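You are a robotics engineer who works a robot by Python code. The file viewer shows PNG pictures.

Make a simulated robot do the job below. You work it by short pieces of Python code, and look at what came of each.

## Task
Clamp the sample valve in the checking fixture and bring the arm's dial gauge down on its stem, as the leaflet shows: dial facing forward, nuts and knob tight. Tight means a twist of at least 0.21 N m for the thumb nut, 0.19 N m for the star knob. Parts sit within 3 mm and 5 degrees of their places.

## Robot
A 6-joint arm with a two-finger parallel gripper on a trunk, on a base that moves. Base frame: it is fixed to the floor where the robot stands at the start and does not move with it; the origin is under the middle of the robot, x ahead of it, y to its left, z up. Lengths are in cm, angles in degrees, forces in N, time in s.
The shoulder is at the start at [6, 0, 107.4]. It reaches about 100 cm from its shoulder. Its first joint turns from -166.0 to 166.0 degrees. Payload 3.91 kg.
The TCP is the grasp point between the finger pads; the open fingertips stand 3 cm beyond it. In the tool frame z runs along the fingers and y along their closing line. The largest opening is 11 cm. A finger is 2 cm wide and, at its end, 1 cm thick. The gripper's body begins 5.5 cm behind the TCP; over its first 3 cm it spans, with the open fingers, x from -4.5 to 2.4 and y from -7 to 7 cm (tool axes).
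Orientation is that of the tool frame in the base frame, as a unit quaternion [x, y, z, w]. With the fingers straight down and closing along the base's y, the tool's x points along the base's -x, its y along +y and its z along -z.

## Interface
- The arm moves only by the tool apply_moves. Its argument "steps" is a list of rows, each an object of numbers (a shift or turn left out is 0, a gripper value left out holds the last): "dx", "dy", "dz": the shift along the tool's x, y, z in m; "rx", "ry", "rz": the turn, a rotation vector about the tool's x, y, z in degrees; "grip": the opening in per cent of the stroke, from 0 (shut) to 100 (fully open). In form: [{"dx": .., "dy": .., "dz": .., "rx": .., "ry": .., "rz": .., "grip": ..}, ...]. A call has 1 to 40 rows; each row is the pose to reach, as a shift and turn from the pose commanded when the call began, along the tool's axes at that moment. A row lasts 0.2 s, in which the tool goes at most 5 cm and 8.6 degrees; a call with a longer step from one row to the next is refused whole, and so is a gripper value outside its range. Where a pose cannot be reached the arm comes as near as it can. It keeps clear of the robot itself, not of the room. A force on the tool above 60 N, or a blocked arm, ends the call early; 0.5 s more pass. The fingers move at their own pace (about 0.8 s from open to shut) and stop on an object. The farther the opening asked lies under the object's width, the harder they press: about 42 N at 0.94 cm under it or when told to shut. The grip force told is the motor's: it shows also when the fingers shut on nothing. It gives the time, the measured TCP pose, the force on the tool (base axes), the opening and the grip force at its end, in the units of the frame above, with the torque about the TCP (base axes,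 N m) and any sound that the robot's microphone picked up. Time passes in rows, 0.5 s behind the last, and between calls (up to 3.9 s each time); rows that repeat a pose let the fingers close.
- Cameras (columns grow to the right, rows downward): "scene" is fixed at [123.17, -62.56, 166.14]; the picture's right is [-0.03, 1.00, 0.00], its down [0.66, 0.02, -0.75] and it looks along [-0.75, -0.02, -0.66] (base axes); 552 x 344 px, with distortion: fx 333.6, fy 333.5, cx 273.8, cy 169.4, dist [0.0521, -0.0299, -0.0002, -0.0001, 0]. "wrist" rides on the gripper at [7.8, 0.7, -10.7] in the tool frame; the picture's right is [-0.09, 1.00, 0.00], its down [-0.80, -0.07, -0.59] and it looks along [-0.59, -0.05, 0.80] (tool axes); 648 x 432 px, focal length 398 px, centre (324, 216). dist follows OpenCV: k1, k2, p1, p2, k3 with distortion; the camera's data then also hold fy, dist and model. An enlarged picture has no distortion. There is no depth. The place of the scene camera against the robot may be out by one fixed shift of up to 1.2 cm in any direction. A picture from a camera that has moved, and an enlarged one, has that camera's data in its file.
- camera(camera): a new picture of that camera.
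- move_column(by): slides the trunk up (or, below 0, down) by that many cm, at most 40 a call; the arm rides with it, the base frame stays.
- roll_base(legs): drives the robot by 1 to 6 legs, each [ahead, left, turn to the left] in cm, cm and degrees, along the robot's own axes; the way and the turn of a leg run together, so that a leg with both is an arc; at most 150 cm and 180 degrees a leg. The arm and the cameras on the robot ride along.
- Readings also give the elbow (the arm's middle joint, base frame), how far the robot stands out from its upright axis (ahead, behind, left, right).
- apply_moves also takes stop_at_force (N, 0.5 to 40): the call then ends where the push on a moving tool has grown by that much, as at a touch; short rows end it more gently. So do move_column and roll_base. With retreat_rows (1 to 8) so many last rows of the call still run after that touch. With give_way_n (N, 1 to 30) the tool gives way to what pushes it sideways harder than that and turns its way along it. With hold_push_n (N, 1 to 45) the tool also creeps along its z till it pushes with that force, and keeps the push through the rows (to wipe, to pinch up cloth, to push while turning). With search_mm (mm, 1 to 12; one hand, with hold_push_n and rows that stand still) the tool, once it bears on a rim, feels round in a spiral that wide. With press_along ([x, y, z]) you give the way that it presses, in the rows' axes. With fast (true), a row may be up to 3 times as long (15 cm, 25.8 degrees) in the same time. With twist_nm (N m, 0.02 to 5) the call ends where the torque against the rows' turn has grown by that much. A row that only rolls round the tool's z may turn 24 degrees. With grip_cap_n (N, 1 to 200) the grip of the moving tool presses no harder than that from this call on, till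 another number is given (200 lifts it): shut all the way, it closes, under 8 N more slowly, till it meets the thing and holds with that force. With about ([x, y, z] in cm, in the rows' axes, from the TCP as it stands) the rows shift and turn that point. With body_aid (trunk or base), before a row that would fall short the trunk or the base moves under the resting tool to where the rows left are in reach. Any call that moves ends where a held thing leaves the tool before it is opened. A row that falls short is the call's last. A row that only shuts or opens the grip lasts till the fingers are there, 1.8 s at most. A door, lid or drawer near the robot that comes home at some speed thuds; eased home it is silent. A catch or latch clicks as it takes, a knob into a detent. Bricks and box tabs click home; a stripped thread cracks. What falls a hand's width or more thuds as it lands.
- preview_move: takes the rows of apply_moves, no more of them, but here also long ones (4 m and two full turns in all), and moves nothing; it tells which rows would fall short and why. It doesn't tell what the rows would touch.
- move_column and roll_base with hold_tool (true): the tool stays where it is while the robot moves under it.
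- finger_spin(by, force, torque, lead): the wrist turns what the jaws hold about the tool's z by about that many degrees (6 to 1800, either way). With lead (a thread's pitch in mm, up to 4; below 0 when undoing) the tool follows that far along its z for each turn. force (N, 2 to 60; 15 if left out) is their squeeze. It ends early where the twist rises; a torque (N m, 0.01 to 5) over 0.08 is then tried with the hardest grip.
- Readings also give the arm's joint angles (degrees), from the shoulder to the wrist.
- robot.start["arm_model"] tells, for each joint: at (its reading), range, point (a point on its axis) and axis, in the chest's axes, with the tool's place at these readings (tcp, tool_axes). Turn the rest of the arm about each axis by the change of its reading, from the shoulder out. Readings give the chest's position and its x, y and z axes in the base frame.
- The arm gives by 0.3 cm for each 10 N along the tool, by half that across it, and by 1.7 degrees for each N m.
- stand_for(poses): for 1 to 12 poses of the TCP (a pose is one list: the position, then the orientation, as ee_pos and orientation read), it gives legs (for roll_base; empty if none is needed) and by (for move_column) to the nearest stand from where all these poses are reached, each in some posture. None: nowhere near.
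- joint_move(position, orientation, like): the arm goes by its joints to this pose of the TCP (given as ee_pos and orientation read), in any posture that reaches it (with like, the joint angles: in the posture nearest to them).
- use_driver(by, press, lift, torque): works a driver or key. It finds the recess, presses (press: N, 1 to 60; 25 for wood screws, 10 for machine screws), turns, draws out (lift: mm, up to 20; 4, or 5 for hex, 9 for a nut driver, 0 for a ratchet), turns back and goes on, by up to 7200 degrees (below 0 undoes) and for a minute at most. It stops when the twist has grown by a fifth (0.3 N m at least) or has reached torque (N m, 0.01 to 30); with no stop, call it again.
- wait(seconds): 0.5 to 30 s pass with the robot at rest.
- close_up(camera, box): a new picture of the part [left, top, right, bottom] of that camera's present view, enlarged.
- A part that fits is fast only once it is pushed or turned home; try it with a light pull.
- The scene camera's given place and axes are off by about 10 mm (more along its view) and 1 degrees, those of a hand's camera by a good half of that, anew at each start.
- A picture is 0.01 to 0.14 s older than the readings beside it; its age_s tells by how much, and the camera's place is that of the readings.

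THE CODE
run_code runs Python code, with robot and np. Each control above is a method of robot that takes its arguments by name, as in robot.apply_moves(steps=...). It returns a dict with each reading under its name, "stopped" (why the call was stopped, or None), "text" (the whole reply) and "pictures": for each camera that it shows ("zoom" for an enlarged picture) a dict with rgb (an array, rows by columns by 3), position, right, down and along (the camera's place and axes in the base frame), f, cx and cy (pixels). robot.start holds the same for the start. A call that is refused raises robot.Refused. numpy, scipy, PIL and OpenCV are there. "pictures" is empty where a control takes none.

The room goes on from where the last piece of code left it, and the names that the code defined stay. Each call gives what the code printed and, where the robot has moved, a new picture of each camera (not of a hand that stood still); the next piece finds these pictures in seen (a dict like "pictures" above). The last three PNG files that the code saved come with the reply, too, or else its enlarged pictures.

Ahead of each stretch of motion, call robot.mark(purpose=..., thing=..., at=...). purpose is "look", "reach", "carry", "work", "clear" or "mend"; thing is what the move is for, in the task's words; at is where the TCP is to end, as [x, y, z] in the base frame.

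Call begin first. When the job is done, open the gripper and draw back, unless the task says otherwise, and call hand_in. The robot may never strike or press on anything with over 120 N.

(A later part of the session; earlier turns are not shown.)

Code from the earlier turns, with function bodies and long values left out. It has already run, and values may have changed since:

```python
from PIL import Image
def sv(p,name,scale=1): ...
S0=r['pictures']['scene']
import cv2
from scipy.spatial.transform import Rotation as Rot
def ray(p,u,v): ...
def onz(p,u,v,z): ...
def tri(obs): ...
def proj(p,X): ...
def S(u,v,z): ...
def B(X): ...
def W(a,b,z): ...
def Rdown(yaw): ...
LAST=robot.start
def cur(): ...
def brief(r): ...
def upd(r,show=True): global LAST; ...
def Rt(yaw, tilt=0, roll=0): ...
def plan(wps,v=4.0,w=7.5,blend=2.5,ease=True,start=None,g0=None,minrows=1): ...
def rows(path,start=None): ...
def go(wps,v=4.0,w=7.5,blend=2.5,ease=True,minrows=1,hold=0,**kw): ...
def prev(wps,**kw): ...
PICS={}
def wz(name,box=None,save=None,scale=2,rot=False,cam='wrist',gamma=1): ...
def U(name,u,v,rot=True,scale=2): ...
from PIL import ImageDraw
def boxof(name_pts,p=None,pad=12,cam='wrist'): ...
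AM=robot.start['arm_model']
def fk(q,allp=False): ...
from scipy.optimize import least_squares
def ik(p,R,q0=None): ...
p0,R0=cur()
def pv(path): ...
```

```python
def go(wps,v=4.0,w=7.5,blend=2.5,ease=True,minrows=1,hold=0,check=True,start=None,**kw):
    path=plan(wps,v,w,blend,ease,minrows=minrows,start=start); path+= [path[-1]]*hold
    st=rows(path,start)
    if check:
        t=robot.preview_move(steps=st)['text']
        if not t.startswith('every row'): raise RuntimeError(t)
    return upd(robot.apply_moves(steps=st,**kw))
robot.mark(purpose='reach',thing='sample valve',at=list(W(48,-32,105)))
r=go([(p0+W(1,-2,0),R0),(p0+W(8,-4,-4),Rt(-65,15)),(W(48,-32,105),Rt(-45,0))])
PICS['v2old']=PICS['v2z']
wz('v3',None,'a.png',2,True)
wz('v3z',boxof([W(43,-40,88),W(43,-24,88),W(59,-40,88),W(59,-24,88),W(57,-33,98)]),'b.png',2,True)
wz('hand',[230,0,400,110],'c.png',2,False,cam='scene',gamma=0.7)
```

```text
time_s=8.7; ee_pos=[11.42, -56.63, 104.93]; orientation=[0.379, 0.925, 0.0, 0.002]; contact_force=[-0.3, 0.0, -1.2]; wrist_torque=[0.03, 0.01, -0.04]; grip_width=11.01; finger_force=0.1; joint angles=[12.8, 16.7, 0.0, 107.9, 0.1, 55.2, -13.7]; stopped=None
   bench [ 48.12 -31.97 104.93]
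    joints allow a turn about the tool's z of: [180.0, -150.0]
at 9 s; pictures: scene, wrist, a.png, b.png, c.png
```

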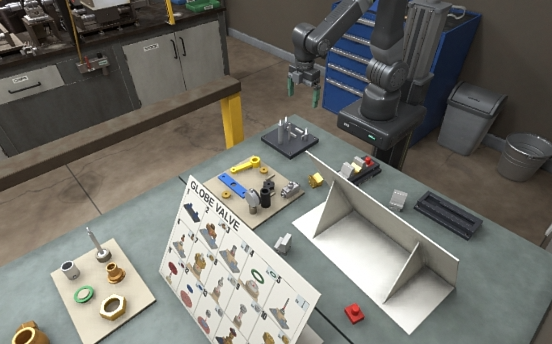

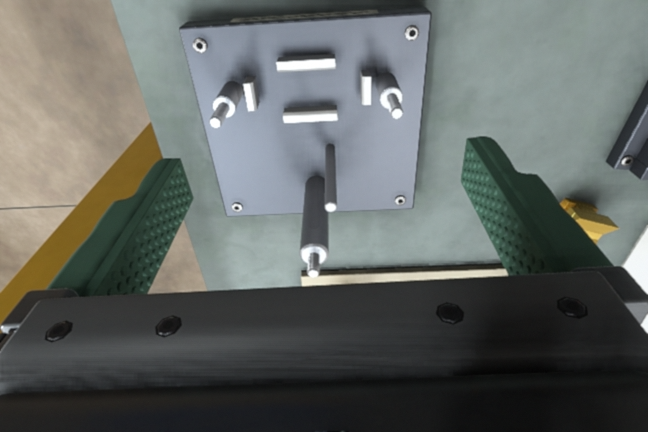

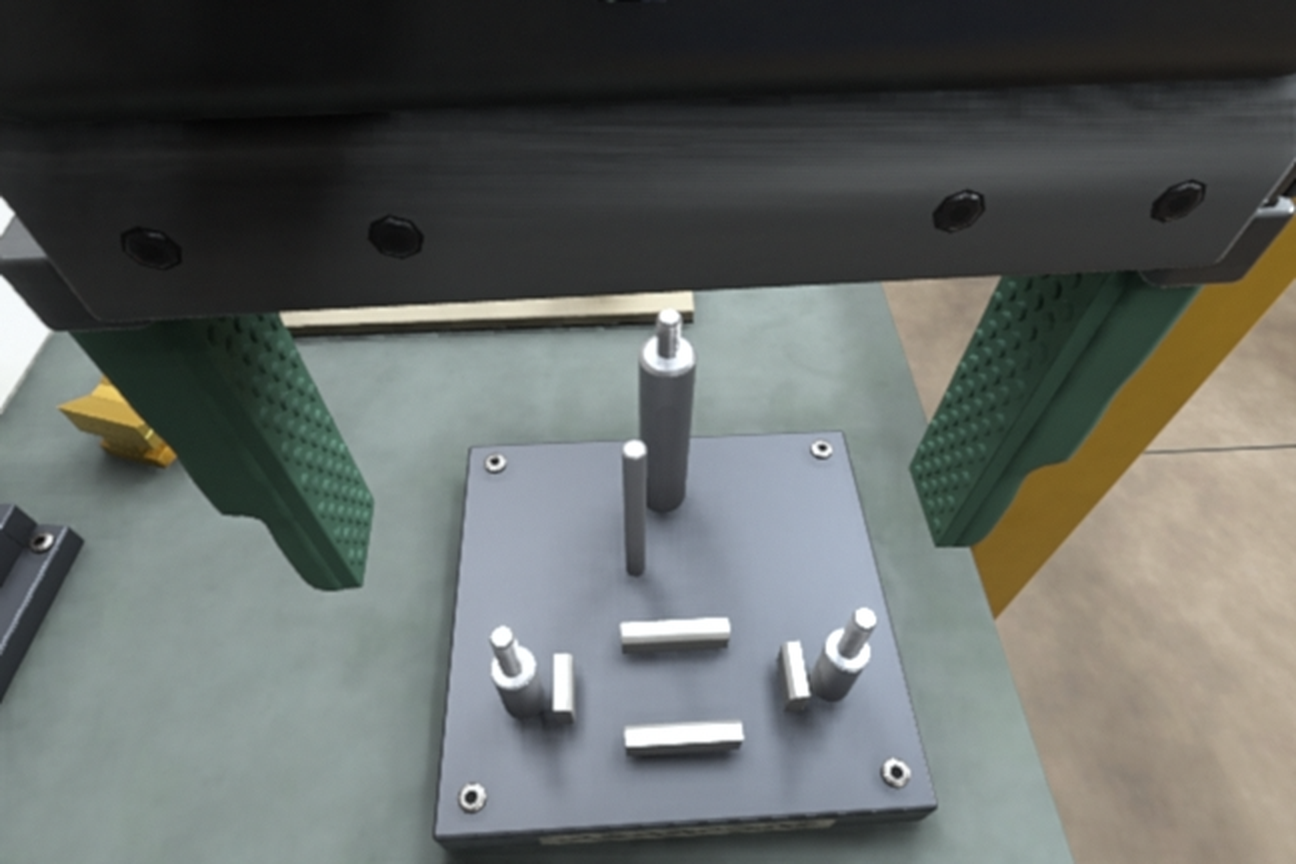

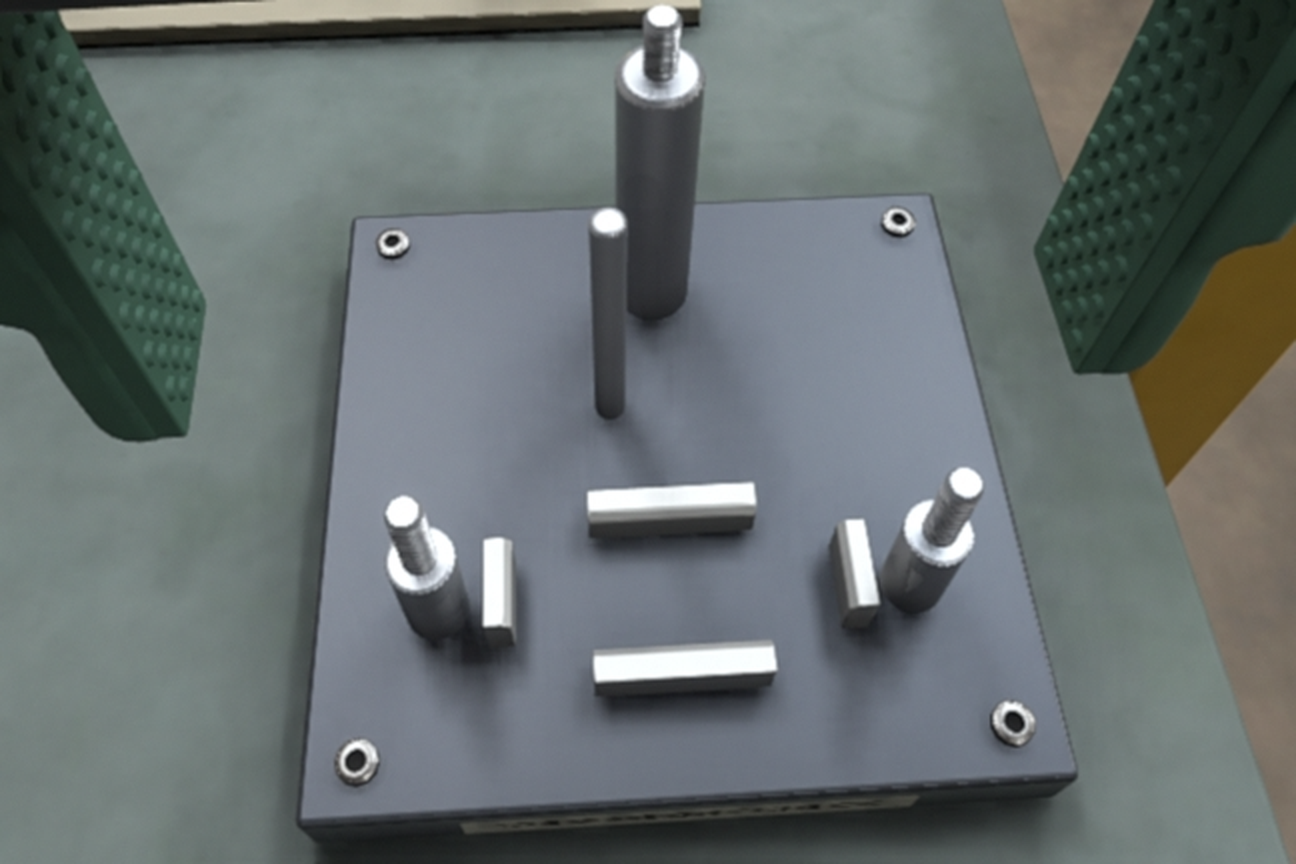

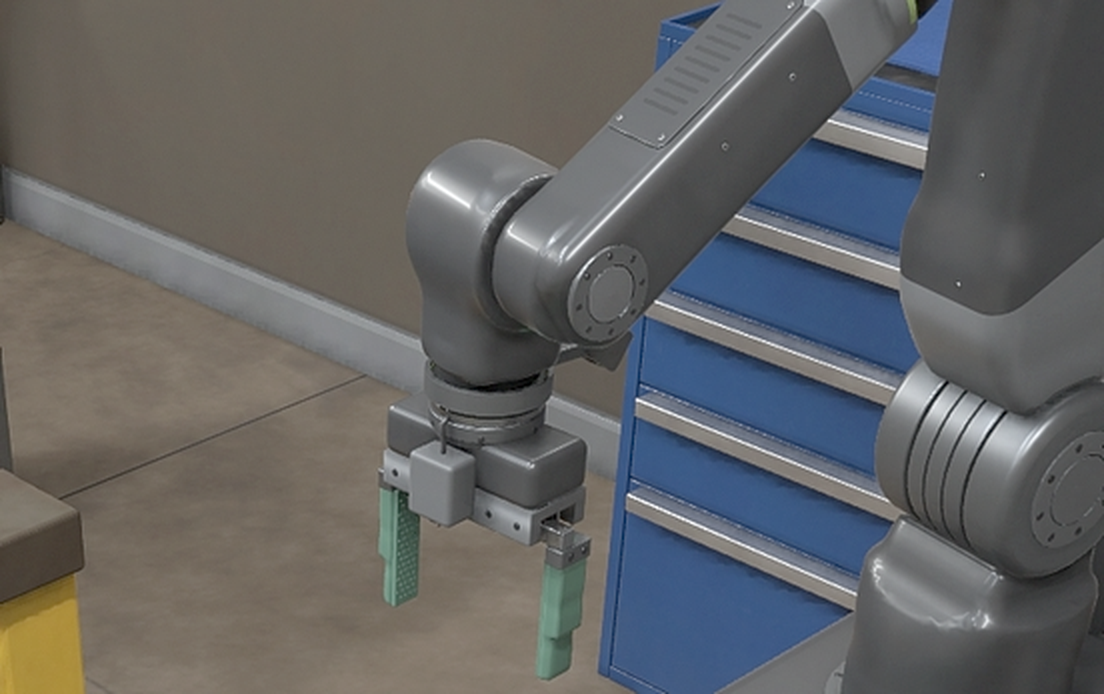

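```python
wz('v3a',[178,15,322,135],'a.png',2,True)
wz('v3b',[300,10,444,130],'b.png',2,True)
wz('v3c',[215,135,425,285],'c.png',2,True)
```

```text
at 9 s; pictures: a.png, b.png, c.png
```

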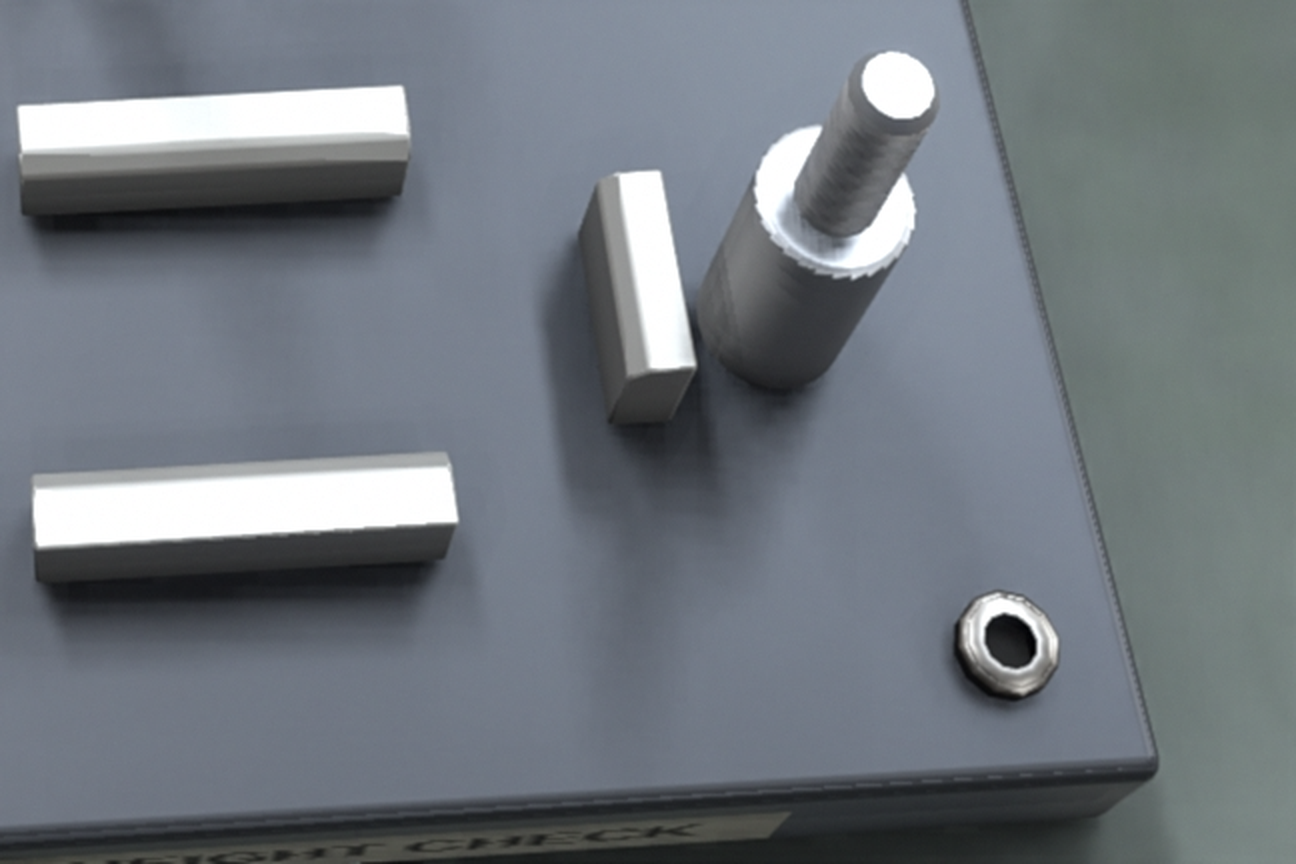

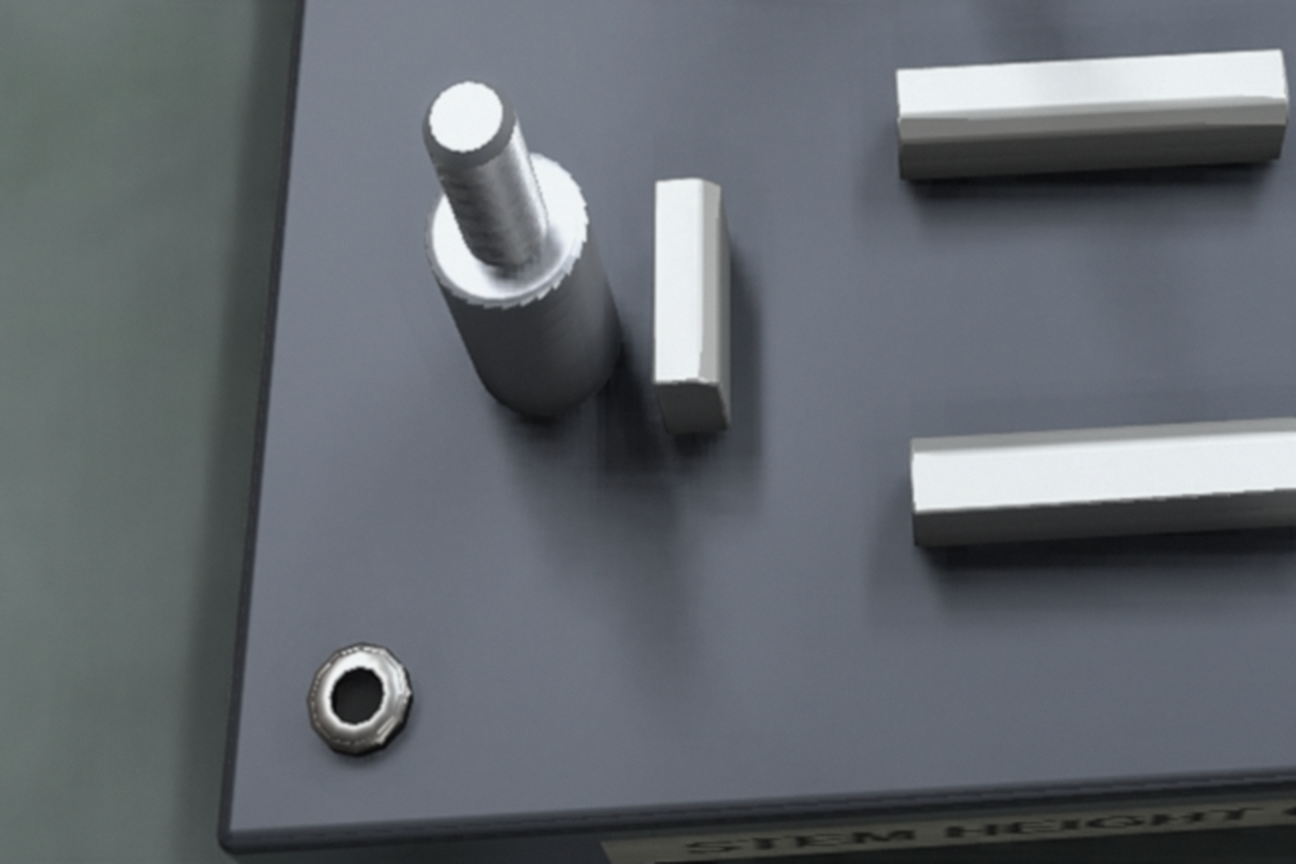

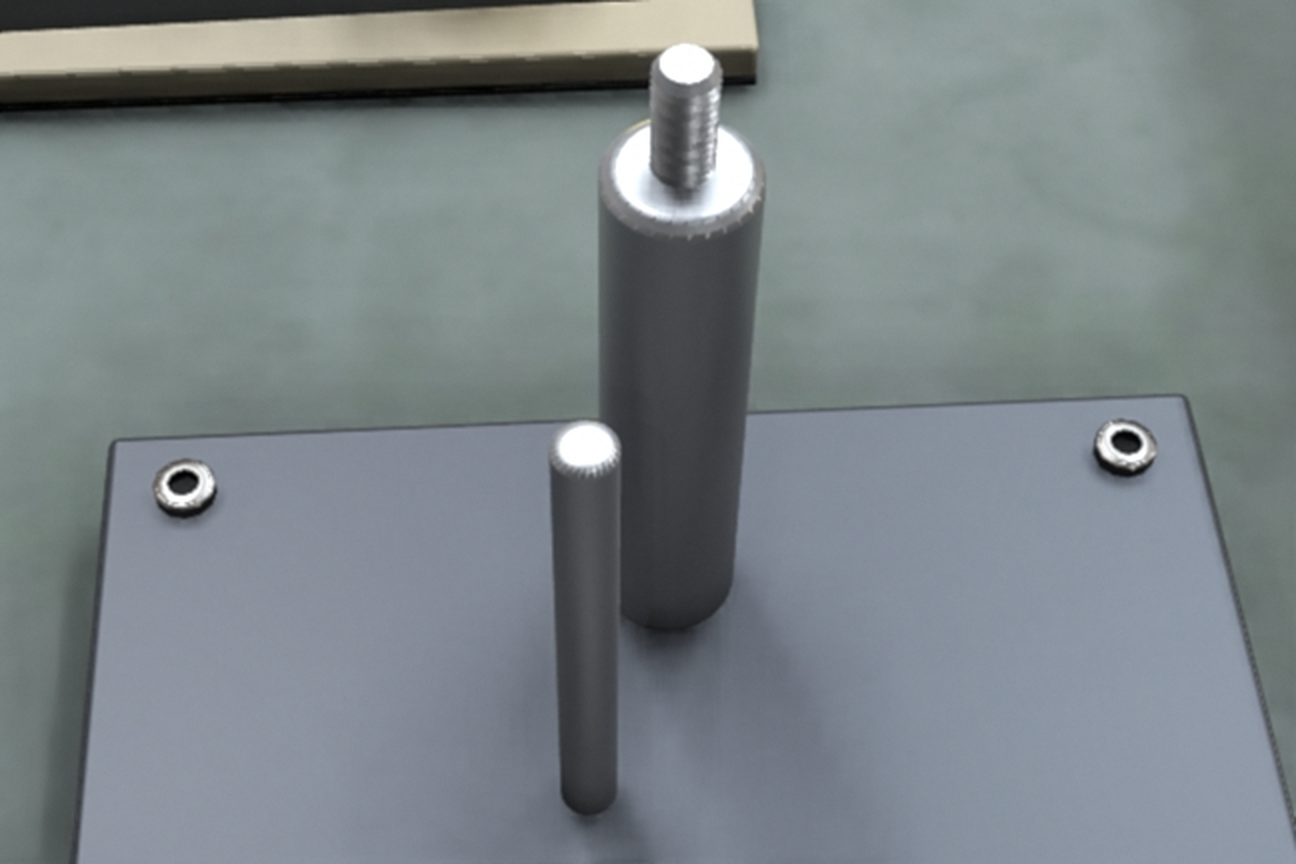

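```python
OBS=[]
def ob(pic,rot=True,scale=2,**pts):
    for n,(u,v) in pts.items():
        _,uu,vv=U(pic,u,v,rot,scale); OBS[:]=[o for o in OBS if not(o[0]==pic and o[1]==n)]; OBS.append((pic,n,uu,vv))
ob('Ztray',False,stem=(814,343),knob=(607,360),nut1=(563,226),nut2=(215,450),sleeve=(577,420),strapC=(283,365),strapL=(377,442),strapR=(191,290),armS=(283,225),armB=(482,133),gtop=(453,410),sBL=(807,71))
ob('tA1',stem=(547,428),knob=(756,461),nut1=(1104,606),nut2=(847,257),sleeve=(549,219),strapC=(987,366),strapL=(792,353),strapR=(1187,378),armS=(1268,451),gtop=(544,46))
ob('Zfix',False,post=(428,177),pin=(535,214),studL=(740,273),studR=(496,137),sFL=(834,393),sBL=(542,569),sBR=(240,374))
ob('W0z',False,post=(378,713),pin=(497,615),studL=(723,543),sFL=(846,408),sBL=(623,640),sFR=(463,137))
ob('v1z',nut2=(514,293),strapL=(336,569),strapC=(703,421),strapR=(1035,285),armS=(1073,399),armB=(1009,714))
ob('v2old',nut2=(36,215),strapC=(139,293),strapR=(325,234),armS=(344,298),armB=(304,466),nut1=(98,566),post=(492,591),sBR=(844,723))
ob('v3a',studR=(898,86),sFR=(1010,641))
ob('v3b',studL=(466,117),sFL=(358,696))
ob('v3c',post=(686,63),pin=(586,444),sBL=(183,482),sBR=(1126,442))
ob('v3z',fLfar=(205,300),fLnear=(187,435),fRfar=(1036,252),fRnear=(1078,373))
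TOOLPTS=dict(fLfar=[-1,5.505,3],fLnear=[1,5.505,3],fRfar=[-1,-5.505,3],fRnear=[1,-5.505,3])
def isscene(p): return np.linalg.norm(np.array(p['position'])-S0['position'])<.1
def camR(p): return np.array([p['right'],p['down'],p['along']]).T
# nominal mount
pv3=PICS['v3']; Rm=pv3['ee'][1].inv().as_matrix()@camR(pv3); tm=pv3['ee'][1].inv().apply(pv3['position']-pv3['ee'][0]); print(Rm,tm)
Rm=Rot.from_matrix(Rm)
for n in ('leaf','v1','W0z'):
    q=PICS[n]; print(q['ee'][1].inv().apply(q['position']-q['ee'][0]),np.degrees((Rm.inv()*q['ee'][1].inv()*Rot.from_matrix(camR(q))).as_rotvec()))
def vkey(p): return tuple(np.round(p['position'],2))
CAL={}
def toolpose(p):
    Rt_=Rot.from_matrix(camR(p))*Rm.inv(); return np.array(p['position'])-Rt_.apply(tm),Rt_
def campose(p,he,sc,dv):
    if isscene(p): return np.array(p['position'])+sc[:3],(Rot.from_rotvec(sc[3:],degrees=True)*Rot.from_matrix(camR(p))).as_matrix()
    t,R=toolpose(p); t=t+dv[:3]; R=Rot.from_rotvec(dv[3:],degrees=True)*R
    return t+R.apply(tm+he[:3]),(R*Rm*Rot.from_rotvec(he[3:],degrees=True)).as_matrix()
def C(name,usev=True):
    p=PICS[name] if isinstance(name,str) else name
    t,R=campose(p,CAL['he'],CAL['sc'],CAL['dv'].get(vkey(p),np.zeros(6)) if usev else np.zeros(6))
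    q=dict(p); q.update(position=t,right=R[:,0],down=R[:,1],along=R[:,2]); return q
def UC(name,u,v,rot=True,scale=2):
    _,a,b=U(name,u,v,rot,scale); return (C(name),a,b)
PT={}
EXTRA=[]
def ba(sp=0.08,sr=0.15,verbose=True):
    names=sorted({o[1] for o in OBS if o[1] not in TOOLPTS}); 
    names=[n for n in names if len({vkey(PICS[o[0]]) for o in OBS if o[1]==n})>1]
    views=sorted({vkey(PICS[o[0]]) for o in OBS if not isscene(PICS[o[0]])})
    x0=[CAL.get('he',np.zeros(6)),CAL.get('sc',np.zeros(6))]+[CAL.get('dv',{}).get(v,np.zeros(6)) for v in views]+[PT[n] if n in PT else tri([(PICS[o[0]],o[2],o[3]) for o in OBS if o[1]==n])[0] for n in names]
    x0=np.concatenate(x0); nv=len(views); obs=[o for o in OBS if o[1] in names or o[1] in TOOLPTS]
    def unpack(x): return x[:6],x[6:12],dict(zip(views,x[12:12+6*nv].reshape(-1,6))),dict(zip(names,x[12+6*nv:].reshape(-1,3)))
    def f(x):
        he,sc,dv,P=unpack(x); res=[]; cache={}
        for pic,n,u,v in obs:
            p=PICS[pic]; k=vkey(p)
            if n in TOOLPTS:
                d=(Rm*Rot.from_rotvec(he[3:],degrees=True)).inv().apply(np.array(TOOLPTS[n])-tm-he[:3]); s=0.08/d[2]*p['f']
            else:
                if k not in cache: cache[k]=campose(p,he,sc,dv.get(k))
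                t,R=cache[k]; d=R.T@(P[n]-t); s=0.5+0.01/d[2]*p['f']
            res+=[(p['cx']+p['f']*d[0]/d[2]-u)/s,(p['cy']+p['f']*d[1]/d[2]-v)/s]
        res+=list(he[:3]/0.4)+list(he[3:]/0.5)+list(sc[:3]/1.2)+list(sc[3:]/1.0)
        for v in dv.values(): res+=list(v[:3]/sp)+list(v[3:]/sr)
        for e in EXTRA: res+=list(e(P))
        return np.array(res)
    s=least_squares(f,x0,loss='soft_l1',f_scale=2.0)
    he,sc,dv,P=unpack(s.x); CAL.update(he=he,sc=sc,dv=dv); PT.update(P)
    cov=np.linalg.inv(s.jac.T@s.jac); sd=np.sqrt(np.diag(cov))
    if verbose:
        print('he',he,'+-',sd[:6]); print('sc',sc)
        for v in views: print(' view',B(v),dv[v])
        for i,n in enumerate(names): print(n,B(P[n]),sd[12+6*nv+3*i:15+6*nv+3*i])
        rr=s.fun[:2*len(obs)].reshape(-1,2); print('rms',np.sqrt((rr**2).mean()))
        for o,e in zip(obs,rr):
            if np.abs(e).max()>1.5: print('  big',o[:2],e)
ba()
```

```text
[[-0.09 -0.8  -0.59]
 [ 1.   -0.07 -0.05]
 [-0.   -0.6   0.8 ]] [  7.88   0.68 -10.59]
[  7.71   0.69 -10.63] [0.03 0.   0.05]
[  7.86   0.56 -10.47] [ 0.01  0.03 -0.01]
[  7.93   0.68 -10.52] [-0.05  0.04 -0.05]
he [ 0.    0.16 -0.34  0.26 -0.17 -0.63] +- [0.08 0.07 0.09 0.19 0.18 0.14]
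sc [-0.66 -1.08 -0.19 -0.6  -0.53 -0.11]
 view [ 20.05 -40.06 132.74] [ 0.01 -0.02  0.03 -0.03 -0.1   0.02]
 view [ 29.78 -30.82 127.71] [ 0.01  0.01 -0.    0.01  0.02  0.06]
 view [ 31.16 -30.95 125.85] [ 0.03  0.11 -0.03  0.11 -0.    0.01]
 view [ 40.19 -31.37 115.49] [-0.02 -0.11  0.01 -0.04  0.01  0.03]
 view [ 23.27   4.86 127.88] [-0.02  0.01 -0.02  0.04  0.04 -0.1 ]
armB [ 73.49 -31.13  88.62] [0.16 0.2  0.2 ]
armS [ 81.61 -33.52  87.27] [0.18 0.22 0.22]
gtop [ 88.66 -14.54  95.79] [0.21 0.26 0.21]
knob [ 78.26 -18.73  88.1 ] [0.18 0.22 0.2 ]
nut1 [ 74.   -25.9   87.41] [0.16 0.2  0.2 ]
nut2 [ 90.92 -25.65  87.35] [0.21 0.26 0.23]
pin [ 54.86 -32.11  95.15] [0.1  0.13 0.16]
post [ 58.32 -33.46  97.51] [0.1  0.14 0.16]
sBL [ 60.24 -26.3   87.13] [0.13 0.15 0.18]
sBR [ 60.02 -40.7   87.11] [0.11 0.17 0.2 ]
sFL [ 46.65 -26.08  87.16] [0.11 0.12 0.18]
sFR [ 46.42 -40.48  87.1 ] [0.1  0.13 0.2 ]
sleeve [ 83.86 -14.    92.33] [0.2  0.24 0.21]
stem [ 74.65 -11.88  91.29] [0.18 0.21 0.19]
strapC [ 86.04 -28.04  86.62] [0.2  0.24 0.22]
strapL [ 86.08 -22.47  86.63] [0.2  0.24 0.22]
strapR [ 86.04 -33.65  86.63] [0.19 0.24 0.23]
studL [ 49.9  -27.73  92.7 ] [0.11 0.12 0.17]
studR [ 49.75 -38.93  92.61] [0.09 0.13 0.19]
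rms 0.3264327569452056
at 9 s; pictures: none, as the robot has not moved
```

```python
r=robot.camera(camera='wrist'); print(r.keys()); print(r['text']); print(r['pictures']['wrist']['position'],LAST['pictures']['wrist']['position'],LAST['ee_pos'], LAST['orientation'])
np.set_printoptions(precision=3)
for n in ('W0z','leaf','v1','v2old','v3'):
    q=PICS[n]; print(n,q['ee'][1].inv().apply(q['position']-q['ee'][0]), q['position'], q['right'])
np.set_printoptions(precision=2)
# fixture frame
fy=(PT['studL']-PT['studR'])+(PT['sFL']-PT['sFR'])+(PT['sBL']-PT['sBR']); fyaw=np.degrees(np.arctan2(fy[1],fy[0]))-90; print('fixture yaw',fyaw)
zp=86.88
for nm,pts in (('v3a',dict(bw_bl=(22,214),bw_br=(402,195),fw_bl=(38,581),fw_br=(445,558),rw_bl=(612,424),rw_br=(670,420),corner=(1152,760))),('v3b',dict(bw_bl=(902,180),fw_bl=(916,545),lw_bl=(668,434),lw_br=(728,430),corner=(228,832)))):
    for k,uv in pts.items(): print(nm,k,B(onz(*UC(nm,*uv),zp)))
for z in (87.9,88.1,88.3):
  for nm,pts in (('v3a',dict(fw_tl=(35,547),fw_tr=(457,521),rw_tr=(695,366))),):
    for k,uv in pts.items(): print(z,nm,k,B(onz(*UC(nm,*uv),z)))
```

```text
dict_keys(['stopped', 'text', 'taken', 'pictures'])
taken
Traceback (most recent call last):
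  File "code20", line 1, in <module>
    r=robot.camera(camera='wrist'); print(r.keys()); print(r['text']); print(r['pictures']['wrist']['position'],LAST['pictures']['wrist']['position'],LAST['ee_pos'], LAST['orientation'])
                                                                                                                ~~~~~~~~~~~~~~~~^^^^^^^^^
KeyError: 'wrist'
at 9 s; pictures: none, as the robot has not moved
```

```python
np.set_printoptions(precision=3)
for n in ('W0z','leaf','v1','v2old','v3'):
    q=PICS[n]; print(n,q['ee'][1].inv().apply(q['position']-q['ee'][0]), q['position'], q['right'])
np.set_printoptions(precision=2)
fy=(PT['studL']-PT['studR'])+(PT['sFL']-PT['sFR'])+(PT['sBL']-PT['sBR']); fyaw=np.degrees(np.arctan2(fy[1],fy[0]))-90; print('fixture yaw',fyaw)
zp=86.88
for nm,pts in (('v3a',dict(bw_bl=(22,214),bw_br=(402,195),fw_bl=(38,581),fw_br=(445,558),rw_bl=(612,424),rw_br=(670,420),corner=(1152,760))),('v3b',dict(bw_bl=(902,180),fw_bl=(916,545),lw_bl=(668,434),lw_br=(728,430),corner=(228,832)))):
    for k,uv in pts.items(): print(nm,k,B(onz(*UC(nm,*uv),zp)))
for z in (87.9,88.1,88.3):
  for nm,pts in (('v3a',dict(fw_tl=(35,547),fw_tr=(457,521),rw_tr=(695,366))),):
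    for k,uv in pts.items(): print(z,nm,k,B(onz(*UC(nm,*uv),z)))
print('leaflet top right',B(tri([UC('S0',765,378,False,2.5),UC('leaf',908,357)])[0]))
print('leaflet bottom right',B(onz(*UC('leaf',880,803),85.4)))
for z in (86.0,):
    print('valve bottom front-left',B(onz(*UC('tA3',333,622),z)),'front-right',B(onz(*UC('tA3',580,657),z)),'tray corner',B(onz(*UC('tA3',258,735),z)))
    print('ribs',[B(onz(*UC('tA3',*uv),z)) for uv in ((637,650),(700,655),(620,338),(680,341))])
for z in (88.8,89,89.2):
    print(z,[B(onz(*UC('tA3',*uv),z)) for uv in ((378,428),(603,458),(318,173))], [B(onz(*UC('Ztray',*uv,False),z)) for uv in ((742,394),(783,419),(885,365),(842,340))])
```

```text
W0z [  7.931   0.684 -10.52 ] [-14.15 -42.51 132.74] [0.09  0.996 0.001]
leaf [  7.715   0.686 -10.629] [ 19.89 -13.02 127.88] [0.574 0.818 0.051]
v1 [  7.856   0.559 -10.47 ] [ -0.74 -42.85 127.71] [0.985 0.166 0.051]
v2old [  7.611   0.634 -10.58 ] [  0.15 -43.92 125.85] [0.969 0.248 0.018]
v3 [  7.883   0.678 -10.588] [  6.24 -50.6  115.49] [0.762 0.647 0.003]
fixture yaw -45.865635308435714
v3a bw_bl [ 51.35 -31.36  86.88]
v3a bw_br [ 51.27 -35.34  86.88]
v3a fw_bl [ 47.69 -31.32  86.88]
v3a fw_br [ 47.61 -35.27  86.88]
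v3a rw_bl [ 48.77 -37.11  86.88]
v3a rw_br [ 48.77 -37.7   86.88]
v3a corner [ 45.34 -41.61  86.88]
v3b bw_bl [ 51.32 -31.38  86.88]
v3b fw_bl [ 47.69 -31.31  86.88]
v3b lw_bl [ 48.91 -28.93  86.88]
v3b lw_br [ 48.9  -29.52  86.88]
v3b corner [ 45.64 -24.91  86.88]
87.9 v3a fw_tl [ 47.73 -31.3   87.9 ]
87.9 v3a fw_tr [ 47.68 -35.29  87.9 ]
87.9 v3a rw_tr [ 48.96 -37.81  87.9 ]
88.1 v3a fw_tl [ 47.68 -31.3   88.1 ]
88.1 v3a fw_tr [ 47.63 -35.26  88.1 ]
88.1 v3a rw_tr [ 48.9  -37.77  88.1 ]
88.3 v3a fw_tl [ 47.62 -31.3   88.3 ]
88.3 v3a fw_tr [ 47.57 -35.23  88.3 ]
88.3 v3a rw_tr [ 48.84 -37.72  88.3 ]
leaflet top right [ 78.75  -3.1  111.4 ]
leaflet bottom right [64.14 -1.68 85.4 ]
valve bottom front-left [ 72.5  -10.45  86.  ] front-right [ 72.26 -13.19  86.  ] tray corner [70.43 -9.17 86.  ]
ribs [array([ 72.46, -13.89,  86.  ]), array([ 72.47, -14.59,  86.  ]), array([ 78.41, -15.25,  86.  ]), array([ 78.44, -15.99,  86.  ])]
88.8 [array([ 72.67, -10.67,  88.8 ]), array([ 72.45, -13.12,  88.8 ]), array([ 77.65, -11.03,  88.8 ])] [array([ 76.47, -13.59,  88.8 ]), array([ 76.31, -11.69,  88.8 ]), array([ 71.75, -11.08,  88.8 ]), array([ 71.92, -13.05,  88.8 ])]
89 [array([ 72.42, -10.59,  89.  ]), array([ 72.2 , -13.03,  89.  ]), array([ 77.37, -10.95,  89.  ])] [array([ 76.61, -13.44,  89.  ]), array([ 76.45, -11.56,  89.  ]), array([ 71.9 , -10.95,  89.  ]), array([ 72.08, -12.91,  89.  ])]
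89.2 [array([ 72.17, -10.51,  89.2 ]), array([ 71.95, -12.94,  89.2 ]), array([ 77.1 , -10.87,  89.2 ])] [array([ 76.75, -13.3 ,  89.2 ]), array([ 76.59, -11.42,  89.2 ]), array([ 72.06, -10.81,  89.2 ]), array([ 72.23, -12.77,  89.2 ])]
at 9 s; pictures: none, as the robot has not moved
```

```python
def draw(name,polys,save='a.png',rot=True,scale=2,gamma=1,p=None):
    p=p or C(name); a=255*(p['rgb']/255.)**gamma
    im=Image.fromarray(a.astype(np.uint8)); im=im.resize((int(im.width*scale),int(im.height*scale)),Image.LANCZOS)
    if rot: im=im.rotate(180)
    d=ImageDraw.Draw(im)
    for pl in polys:
        col=(255,0,0)
        if isinstance(pl,tuple): pl,col=pl
        uv=np.array([(proj(p,X)+.5)*scale-.5 for X in pl])
        if rot: uv=np.array([im.width-1,im.height-1])-uv
        if len(uv)==1: u=uv[0]; d.line([u[0]-5,u[1],u[0]+5,u[1]],fill=col); d.line([u[0],u[1]-5,u[0],u[1]+5],fill=col)
        else: d.line([tuple(x) for x in uv],fill=col)
    im.save(save)
def circ(c,r,n=(0,0,1),k=48):
    n=np.array(n,float);n/=np.linalg.norm(n); a=np.cross(n,[0.3,1,0.01]);a/=np.linalg.norm(a);b=np.cross(n,a)
    return [np.array(c)+r*(np.cos(t)*a+np.sin(t)*b) for t in np.linspace(0,2*np.pi,k+1)]
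pos,R=cur(); wc=pos+R.apply([0,0,-20.5]); q=LAST['joint angles']
ang=np.radians(-45.3-q[0]+90); ax=np.array([np.cos(ang),np.sin(ang),0])
draw('hand',[circ(wc+ax*9.5,3.3,ax),circ(wc+ax*4,3.3,ax),circ(wc-ax*3,3.3,ax)]+[[pos+R.apply(X)] for X in TOOLPTS.values()]+[[pos+R.apply([x,y,z]) for x,y in ((-2.2,5.5),(2.2,5.5),(2.2,-5.5),(-2.2,-5.5),(-2.2,5.5))] for z in (-5.5,-12)],rot=False,gamma=.7)
```

```text
at 9 s; pictures: a.png
```

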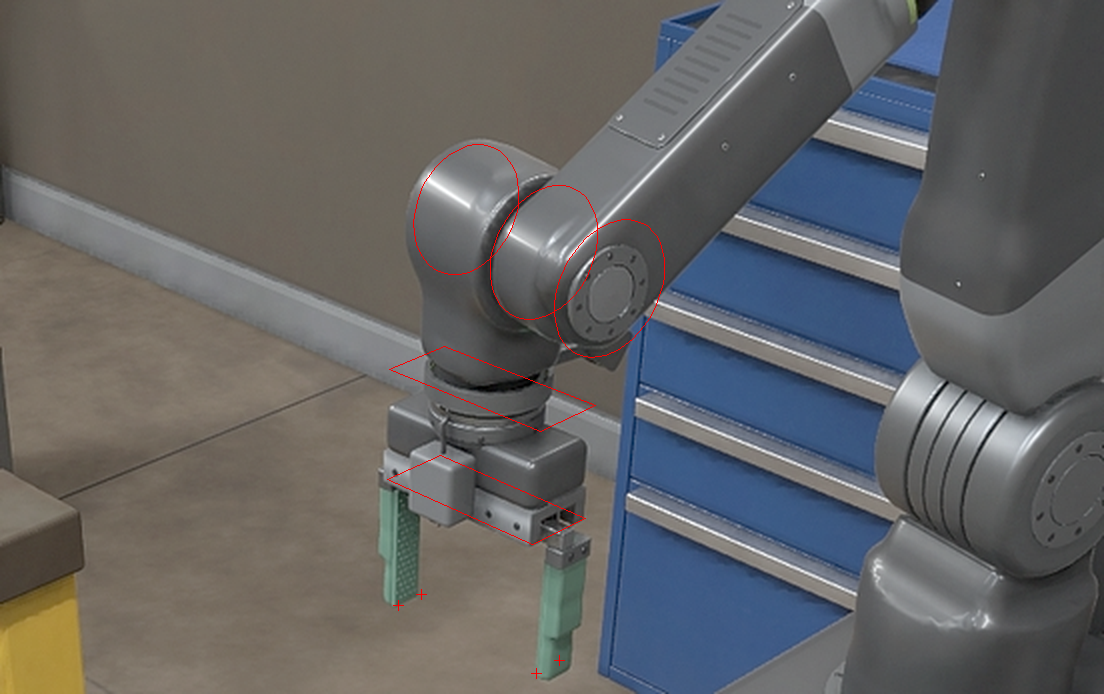

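```python
def G(cm): return float(np.clip(cm/11*100,0,100))
robot.mark(purpose='reach',thing='sample valve',at=list(W(74.65,-11.9,90.6)))
r=go([(W(68,-17,103),Rt(-48),G(4.4)),(W(74.6,-11.95,98),Rt(-49.3))],blend=6)
wz('v4',None,'a.png',2,True)
wz('v4z',boxof([W(70,-15,86),W(70,-9,86),W(79,-15,89),W(79,-9,89),W(74.6,-12,91.5)],pad=8),'b.png',2,True)
wz('hand',[220,30,390,220],'c.png',2,False,cam='scene',gamma=0.7)
```

```text
time_s=11.9; ee_pos=[44.21, -61.6, 98.14]; orientation=[0.417, 0.909, 0.003, -0.001]; contact_force=[0.4, 0.4, -0.6]; wrist_torque=[0.04, 0.01, 0.02]; grip_width=4.37; finger_force=0.2; joint angles=[-12.1, 48.4, 0.0, 68.9, 0.4, 62.7, 15.9]; stopped=None
   bench [ 74.82 -12.3   98.14]
    joints allow a turn about the tool's z of: [150.0, -180.0]
at 12 s; pictures: scene, wrist, a.png, b.png, c.png
```

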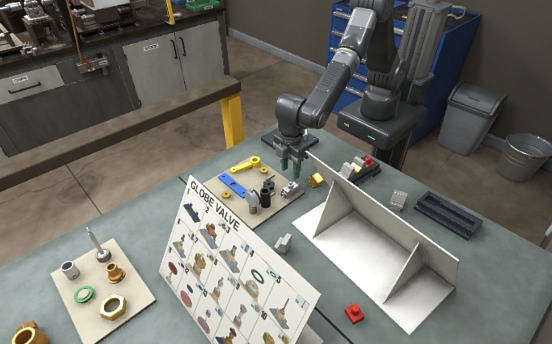

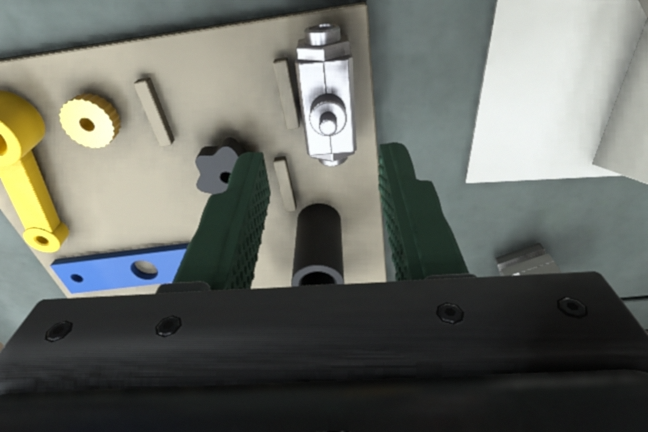

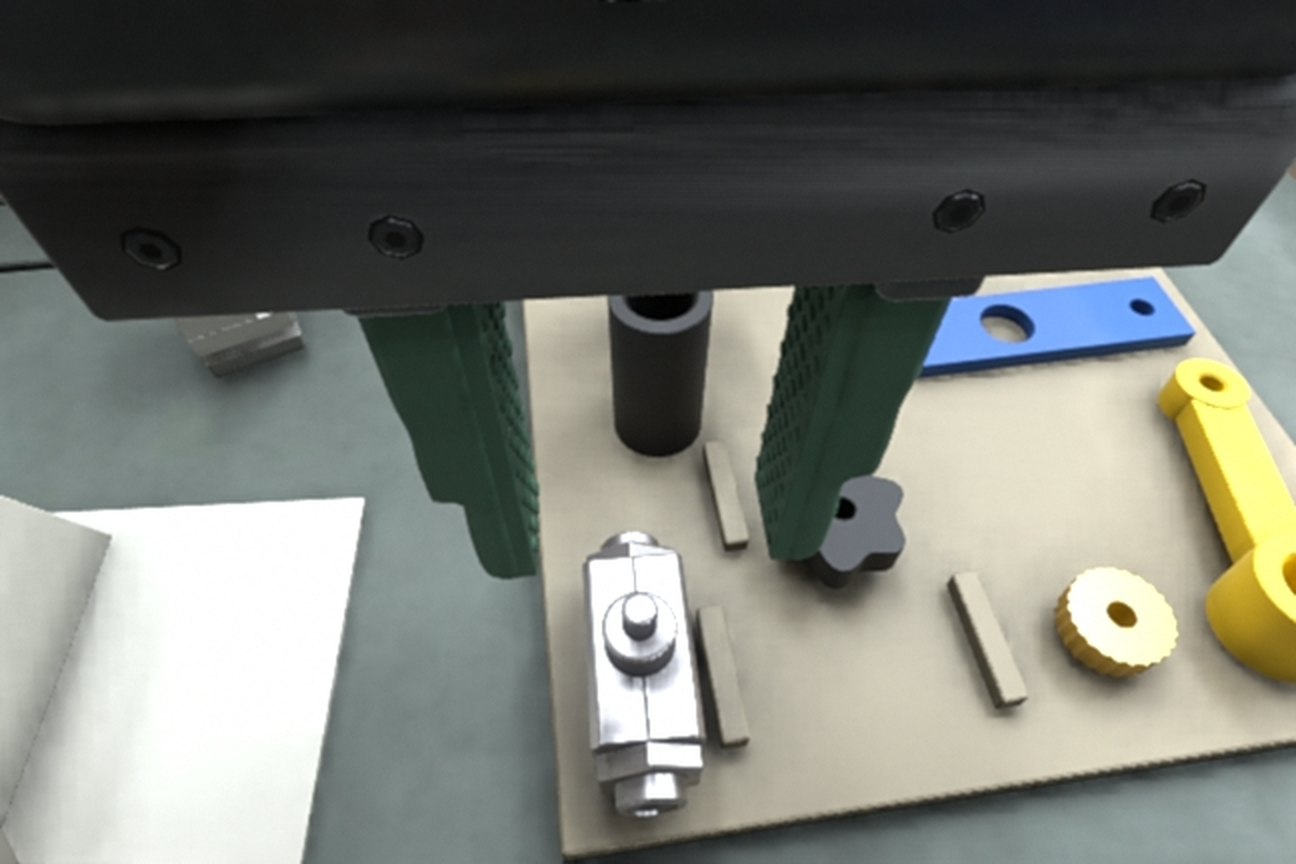

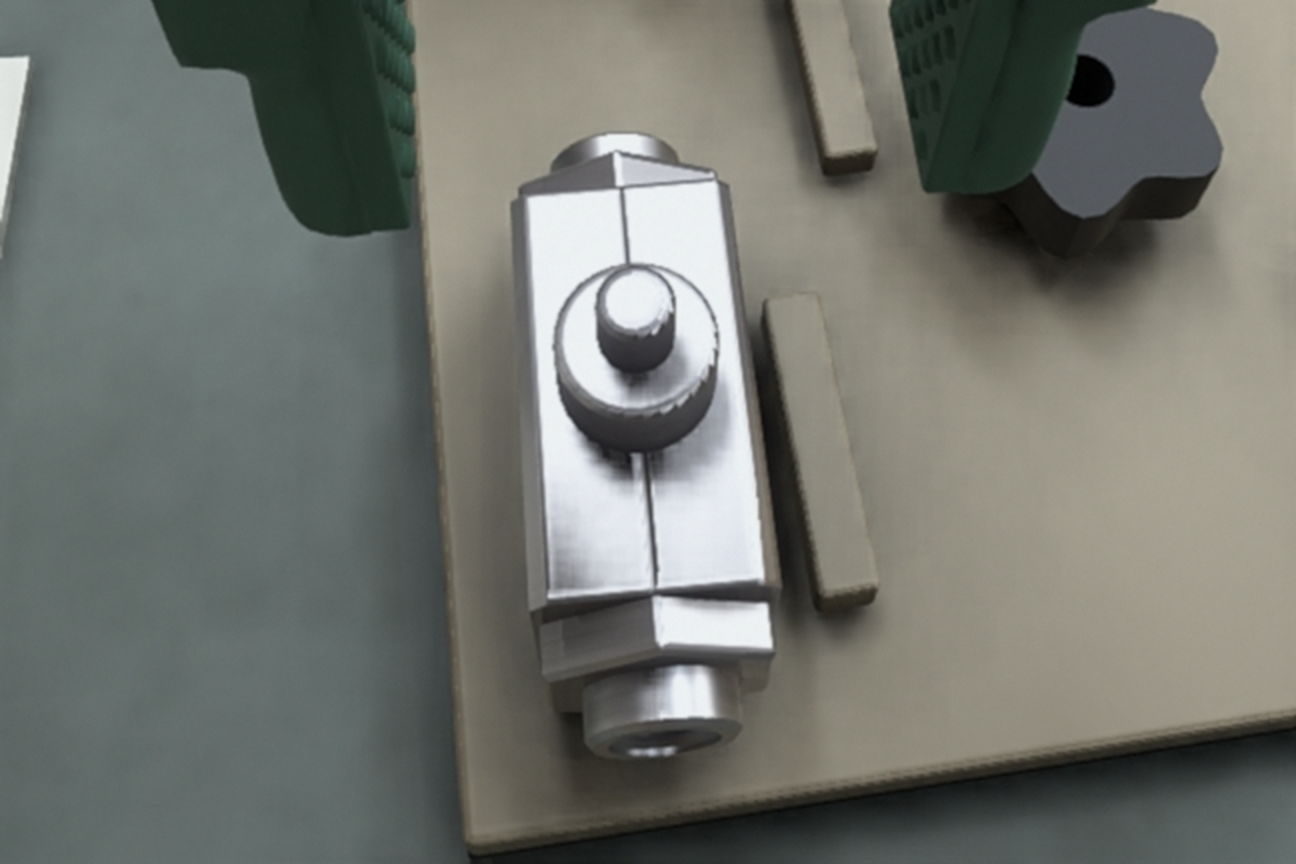

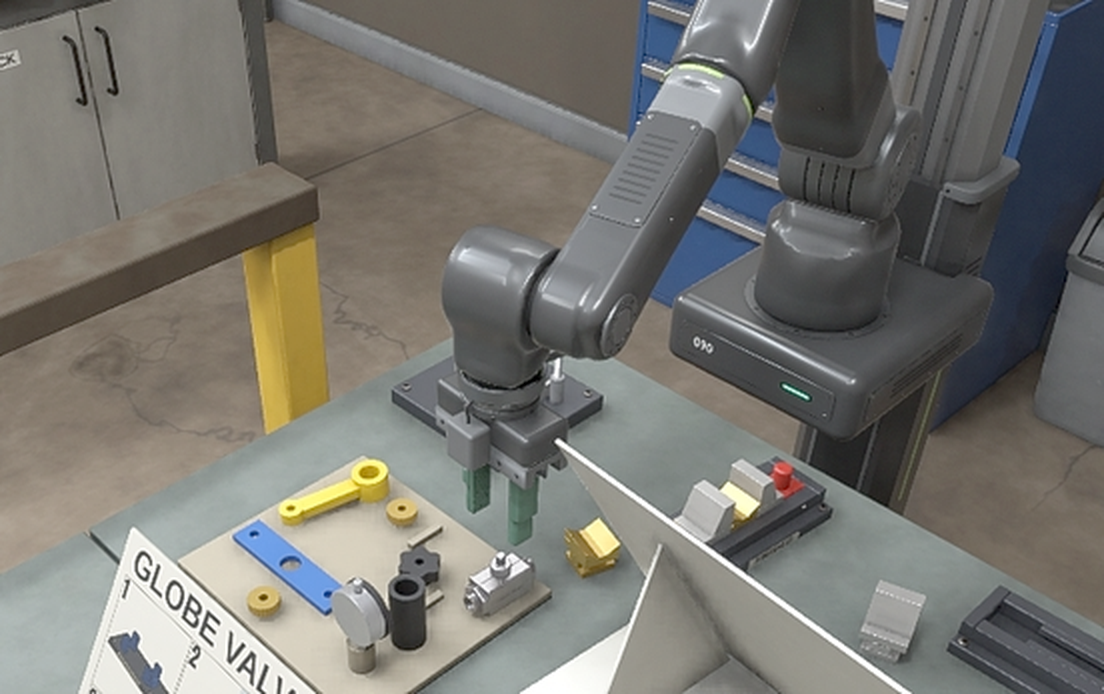

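```python
wz('v4b',[0,80,250,290],'a.png',2,True)
print(PICS['v4']['ee'][1].inv().apply(PICS['v4']['position']-PICS['v4']['ee'][0]))
def blob(name,u,v,rad,dark=True,rot=True,scale=2,chan=None,frac=.5):
    """centre of the dark (or bright) blob round a displayed pixel; returns displayed px + ellipse"""
    p,a,b=U(name,u,v,rot,scale); g=p['rgb'].astype(float); g=g.mean(2) if chan is None else g[...,chan]
    k=4; g=cv2.resize(g,None,fx=k,fy=k,interpolation=cv2.INTER_CUBIC); A=(a+.5)*k-.5;Bv=(b+.5)*k-.5; rr=rad/scale*k
    yy,xx=np.mgrid[:g.shape[0],:g.shape[1]]; dd=np.hypot(xx-A,yy-Bv)
    inner=np.median(g[dd<rr*.25]); outer=np.median(g[(dd>rr*.9)&(dd<rr)]); th=inner+(outer-inner)*frac
    m=((g<th) if dark else (g>th))&(dd<rr); n,lab=cv2.connectedComponents(m.astype(np.uint8)); m=(lab==lab[int(round(Bv)),int(round(A))]).astype(np.uint8)
    c=max(cv2.findContours(m,cv2.RETR_EXTERNAL,cv2.CHAIN_APPROX_NONE)[0],key=len); (x,y),ab,an=cv2.fitEllipse(c)
    x=(x+.5)/k*scale-.5;y=(y+.5)/k*scale-.5; h,w=p['rgb'].shape[:2]
    if rot: x=w*scale-1-x;y=h*scale-1-y
    return (round(x,1),round(y,1)),np.array(ab)/k*scale
```

```text
[  7.89   0.67 -10.45]
at 12 s; pictures: a.png
```

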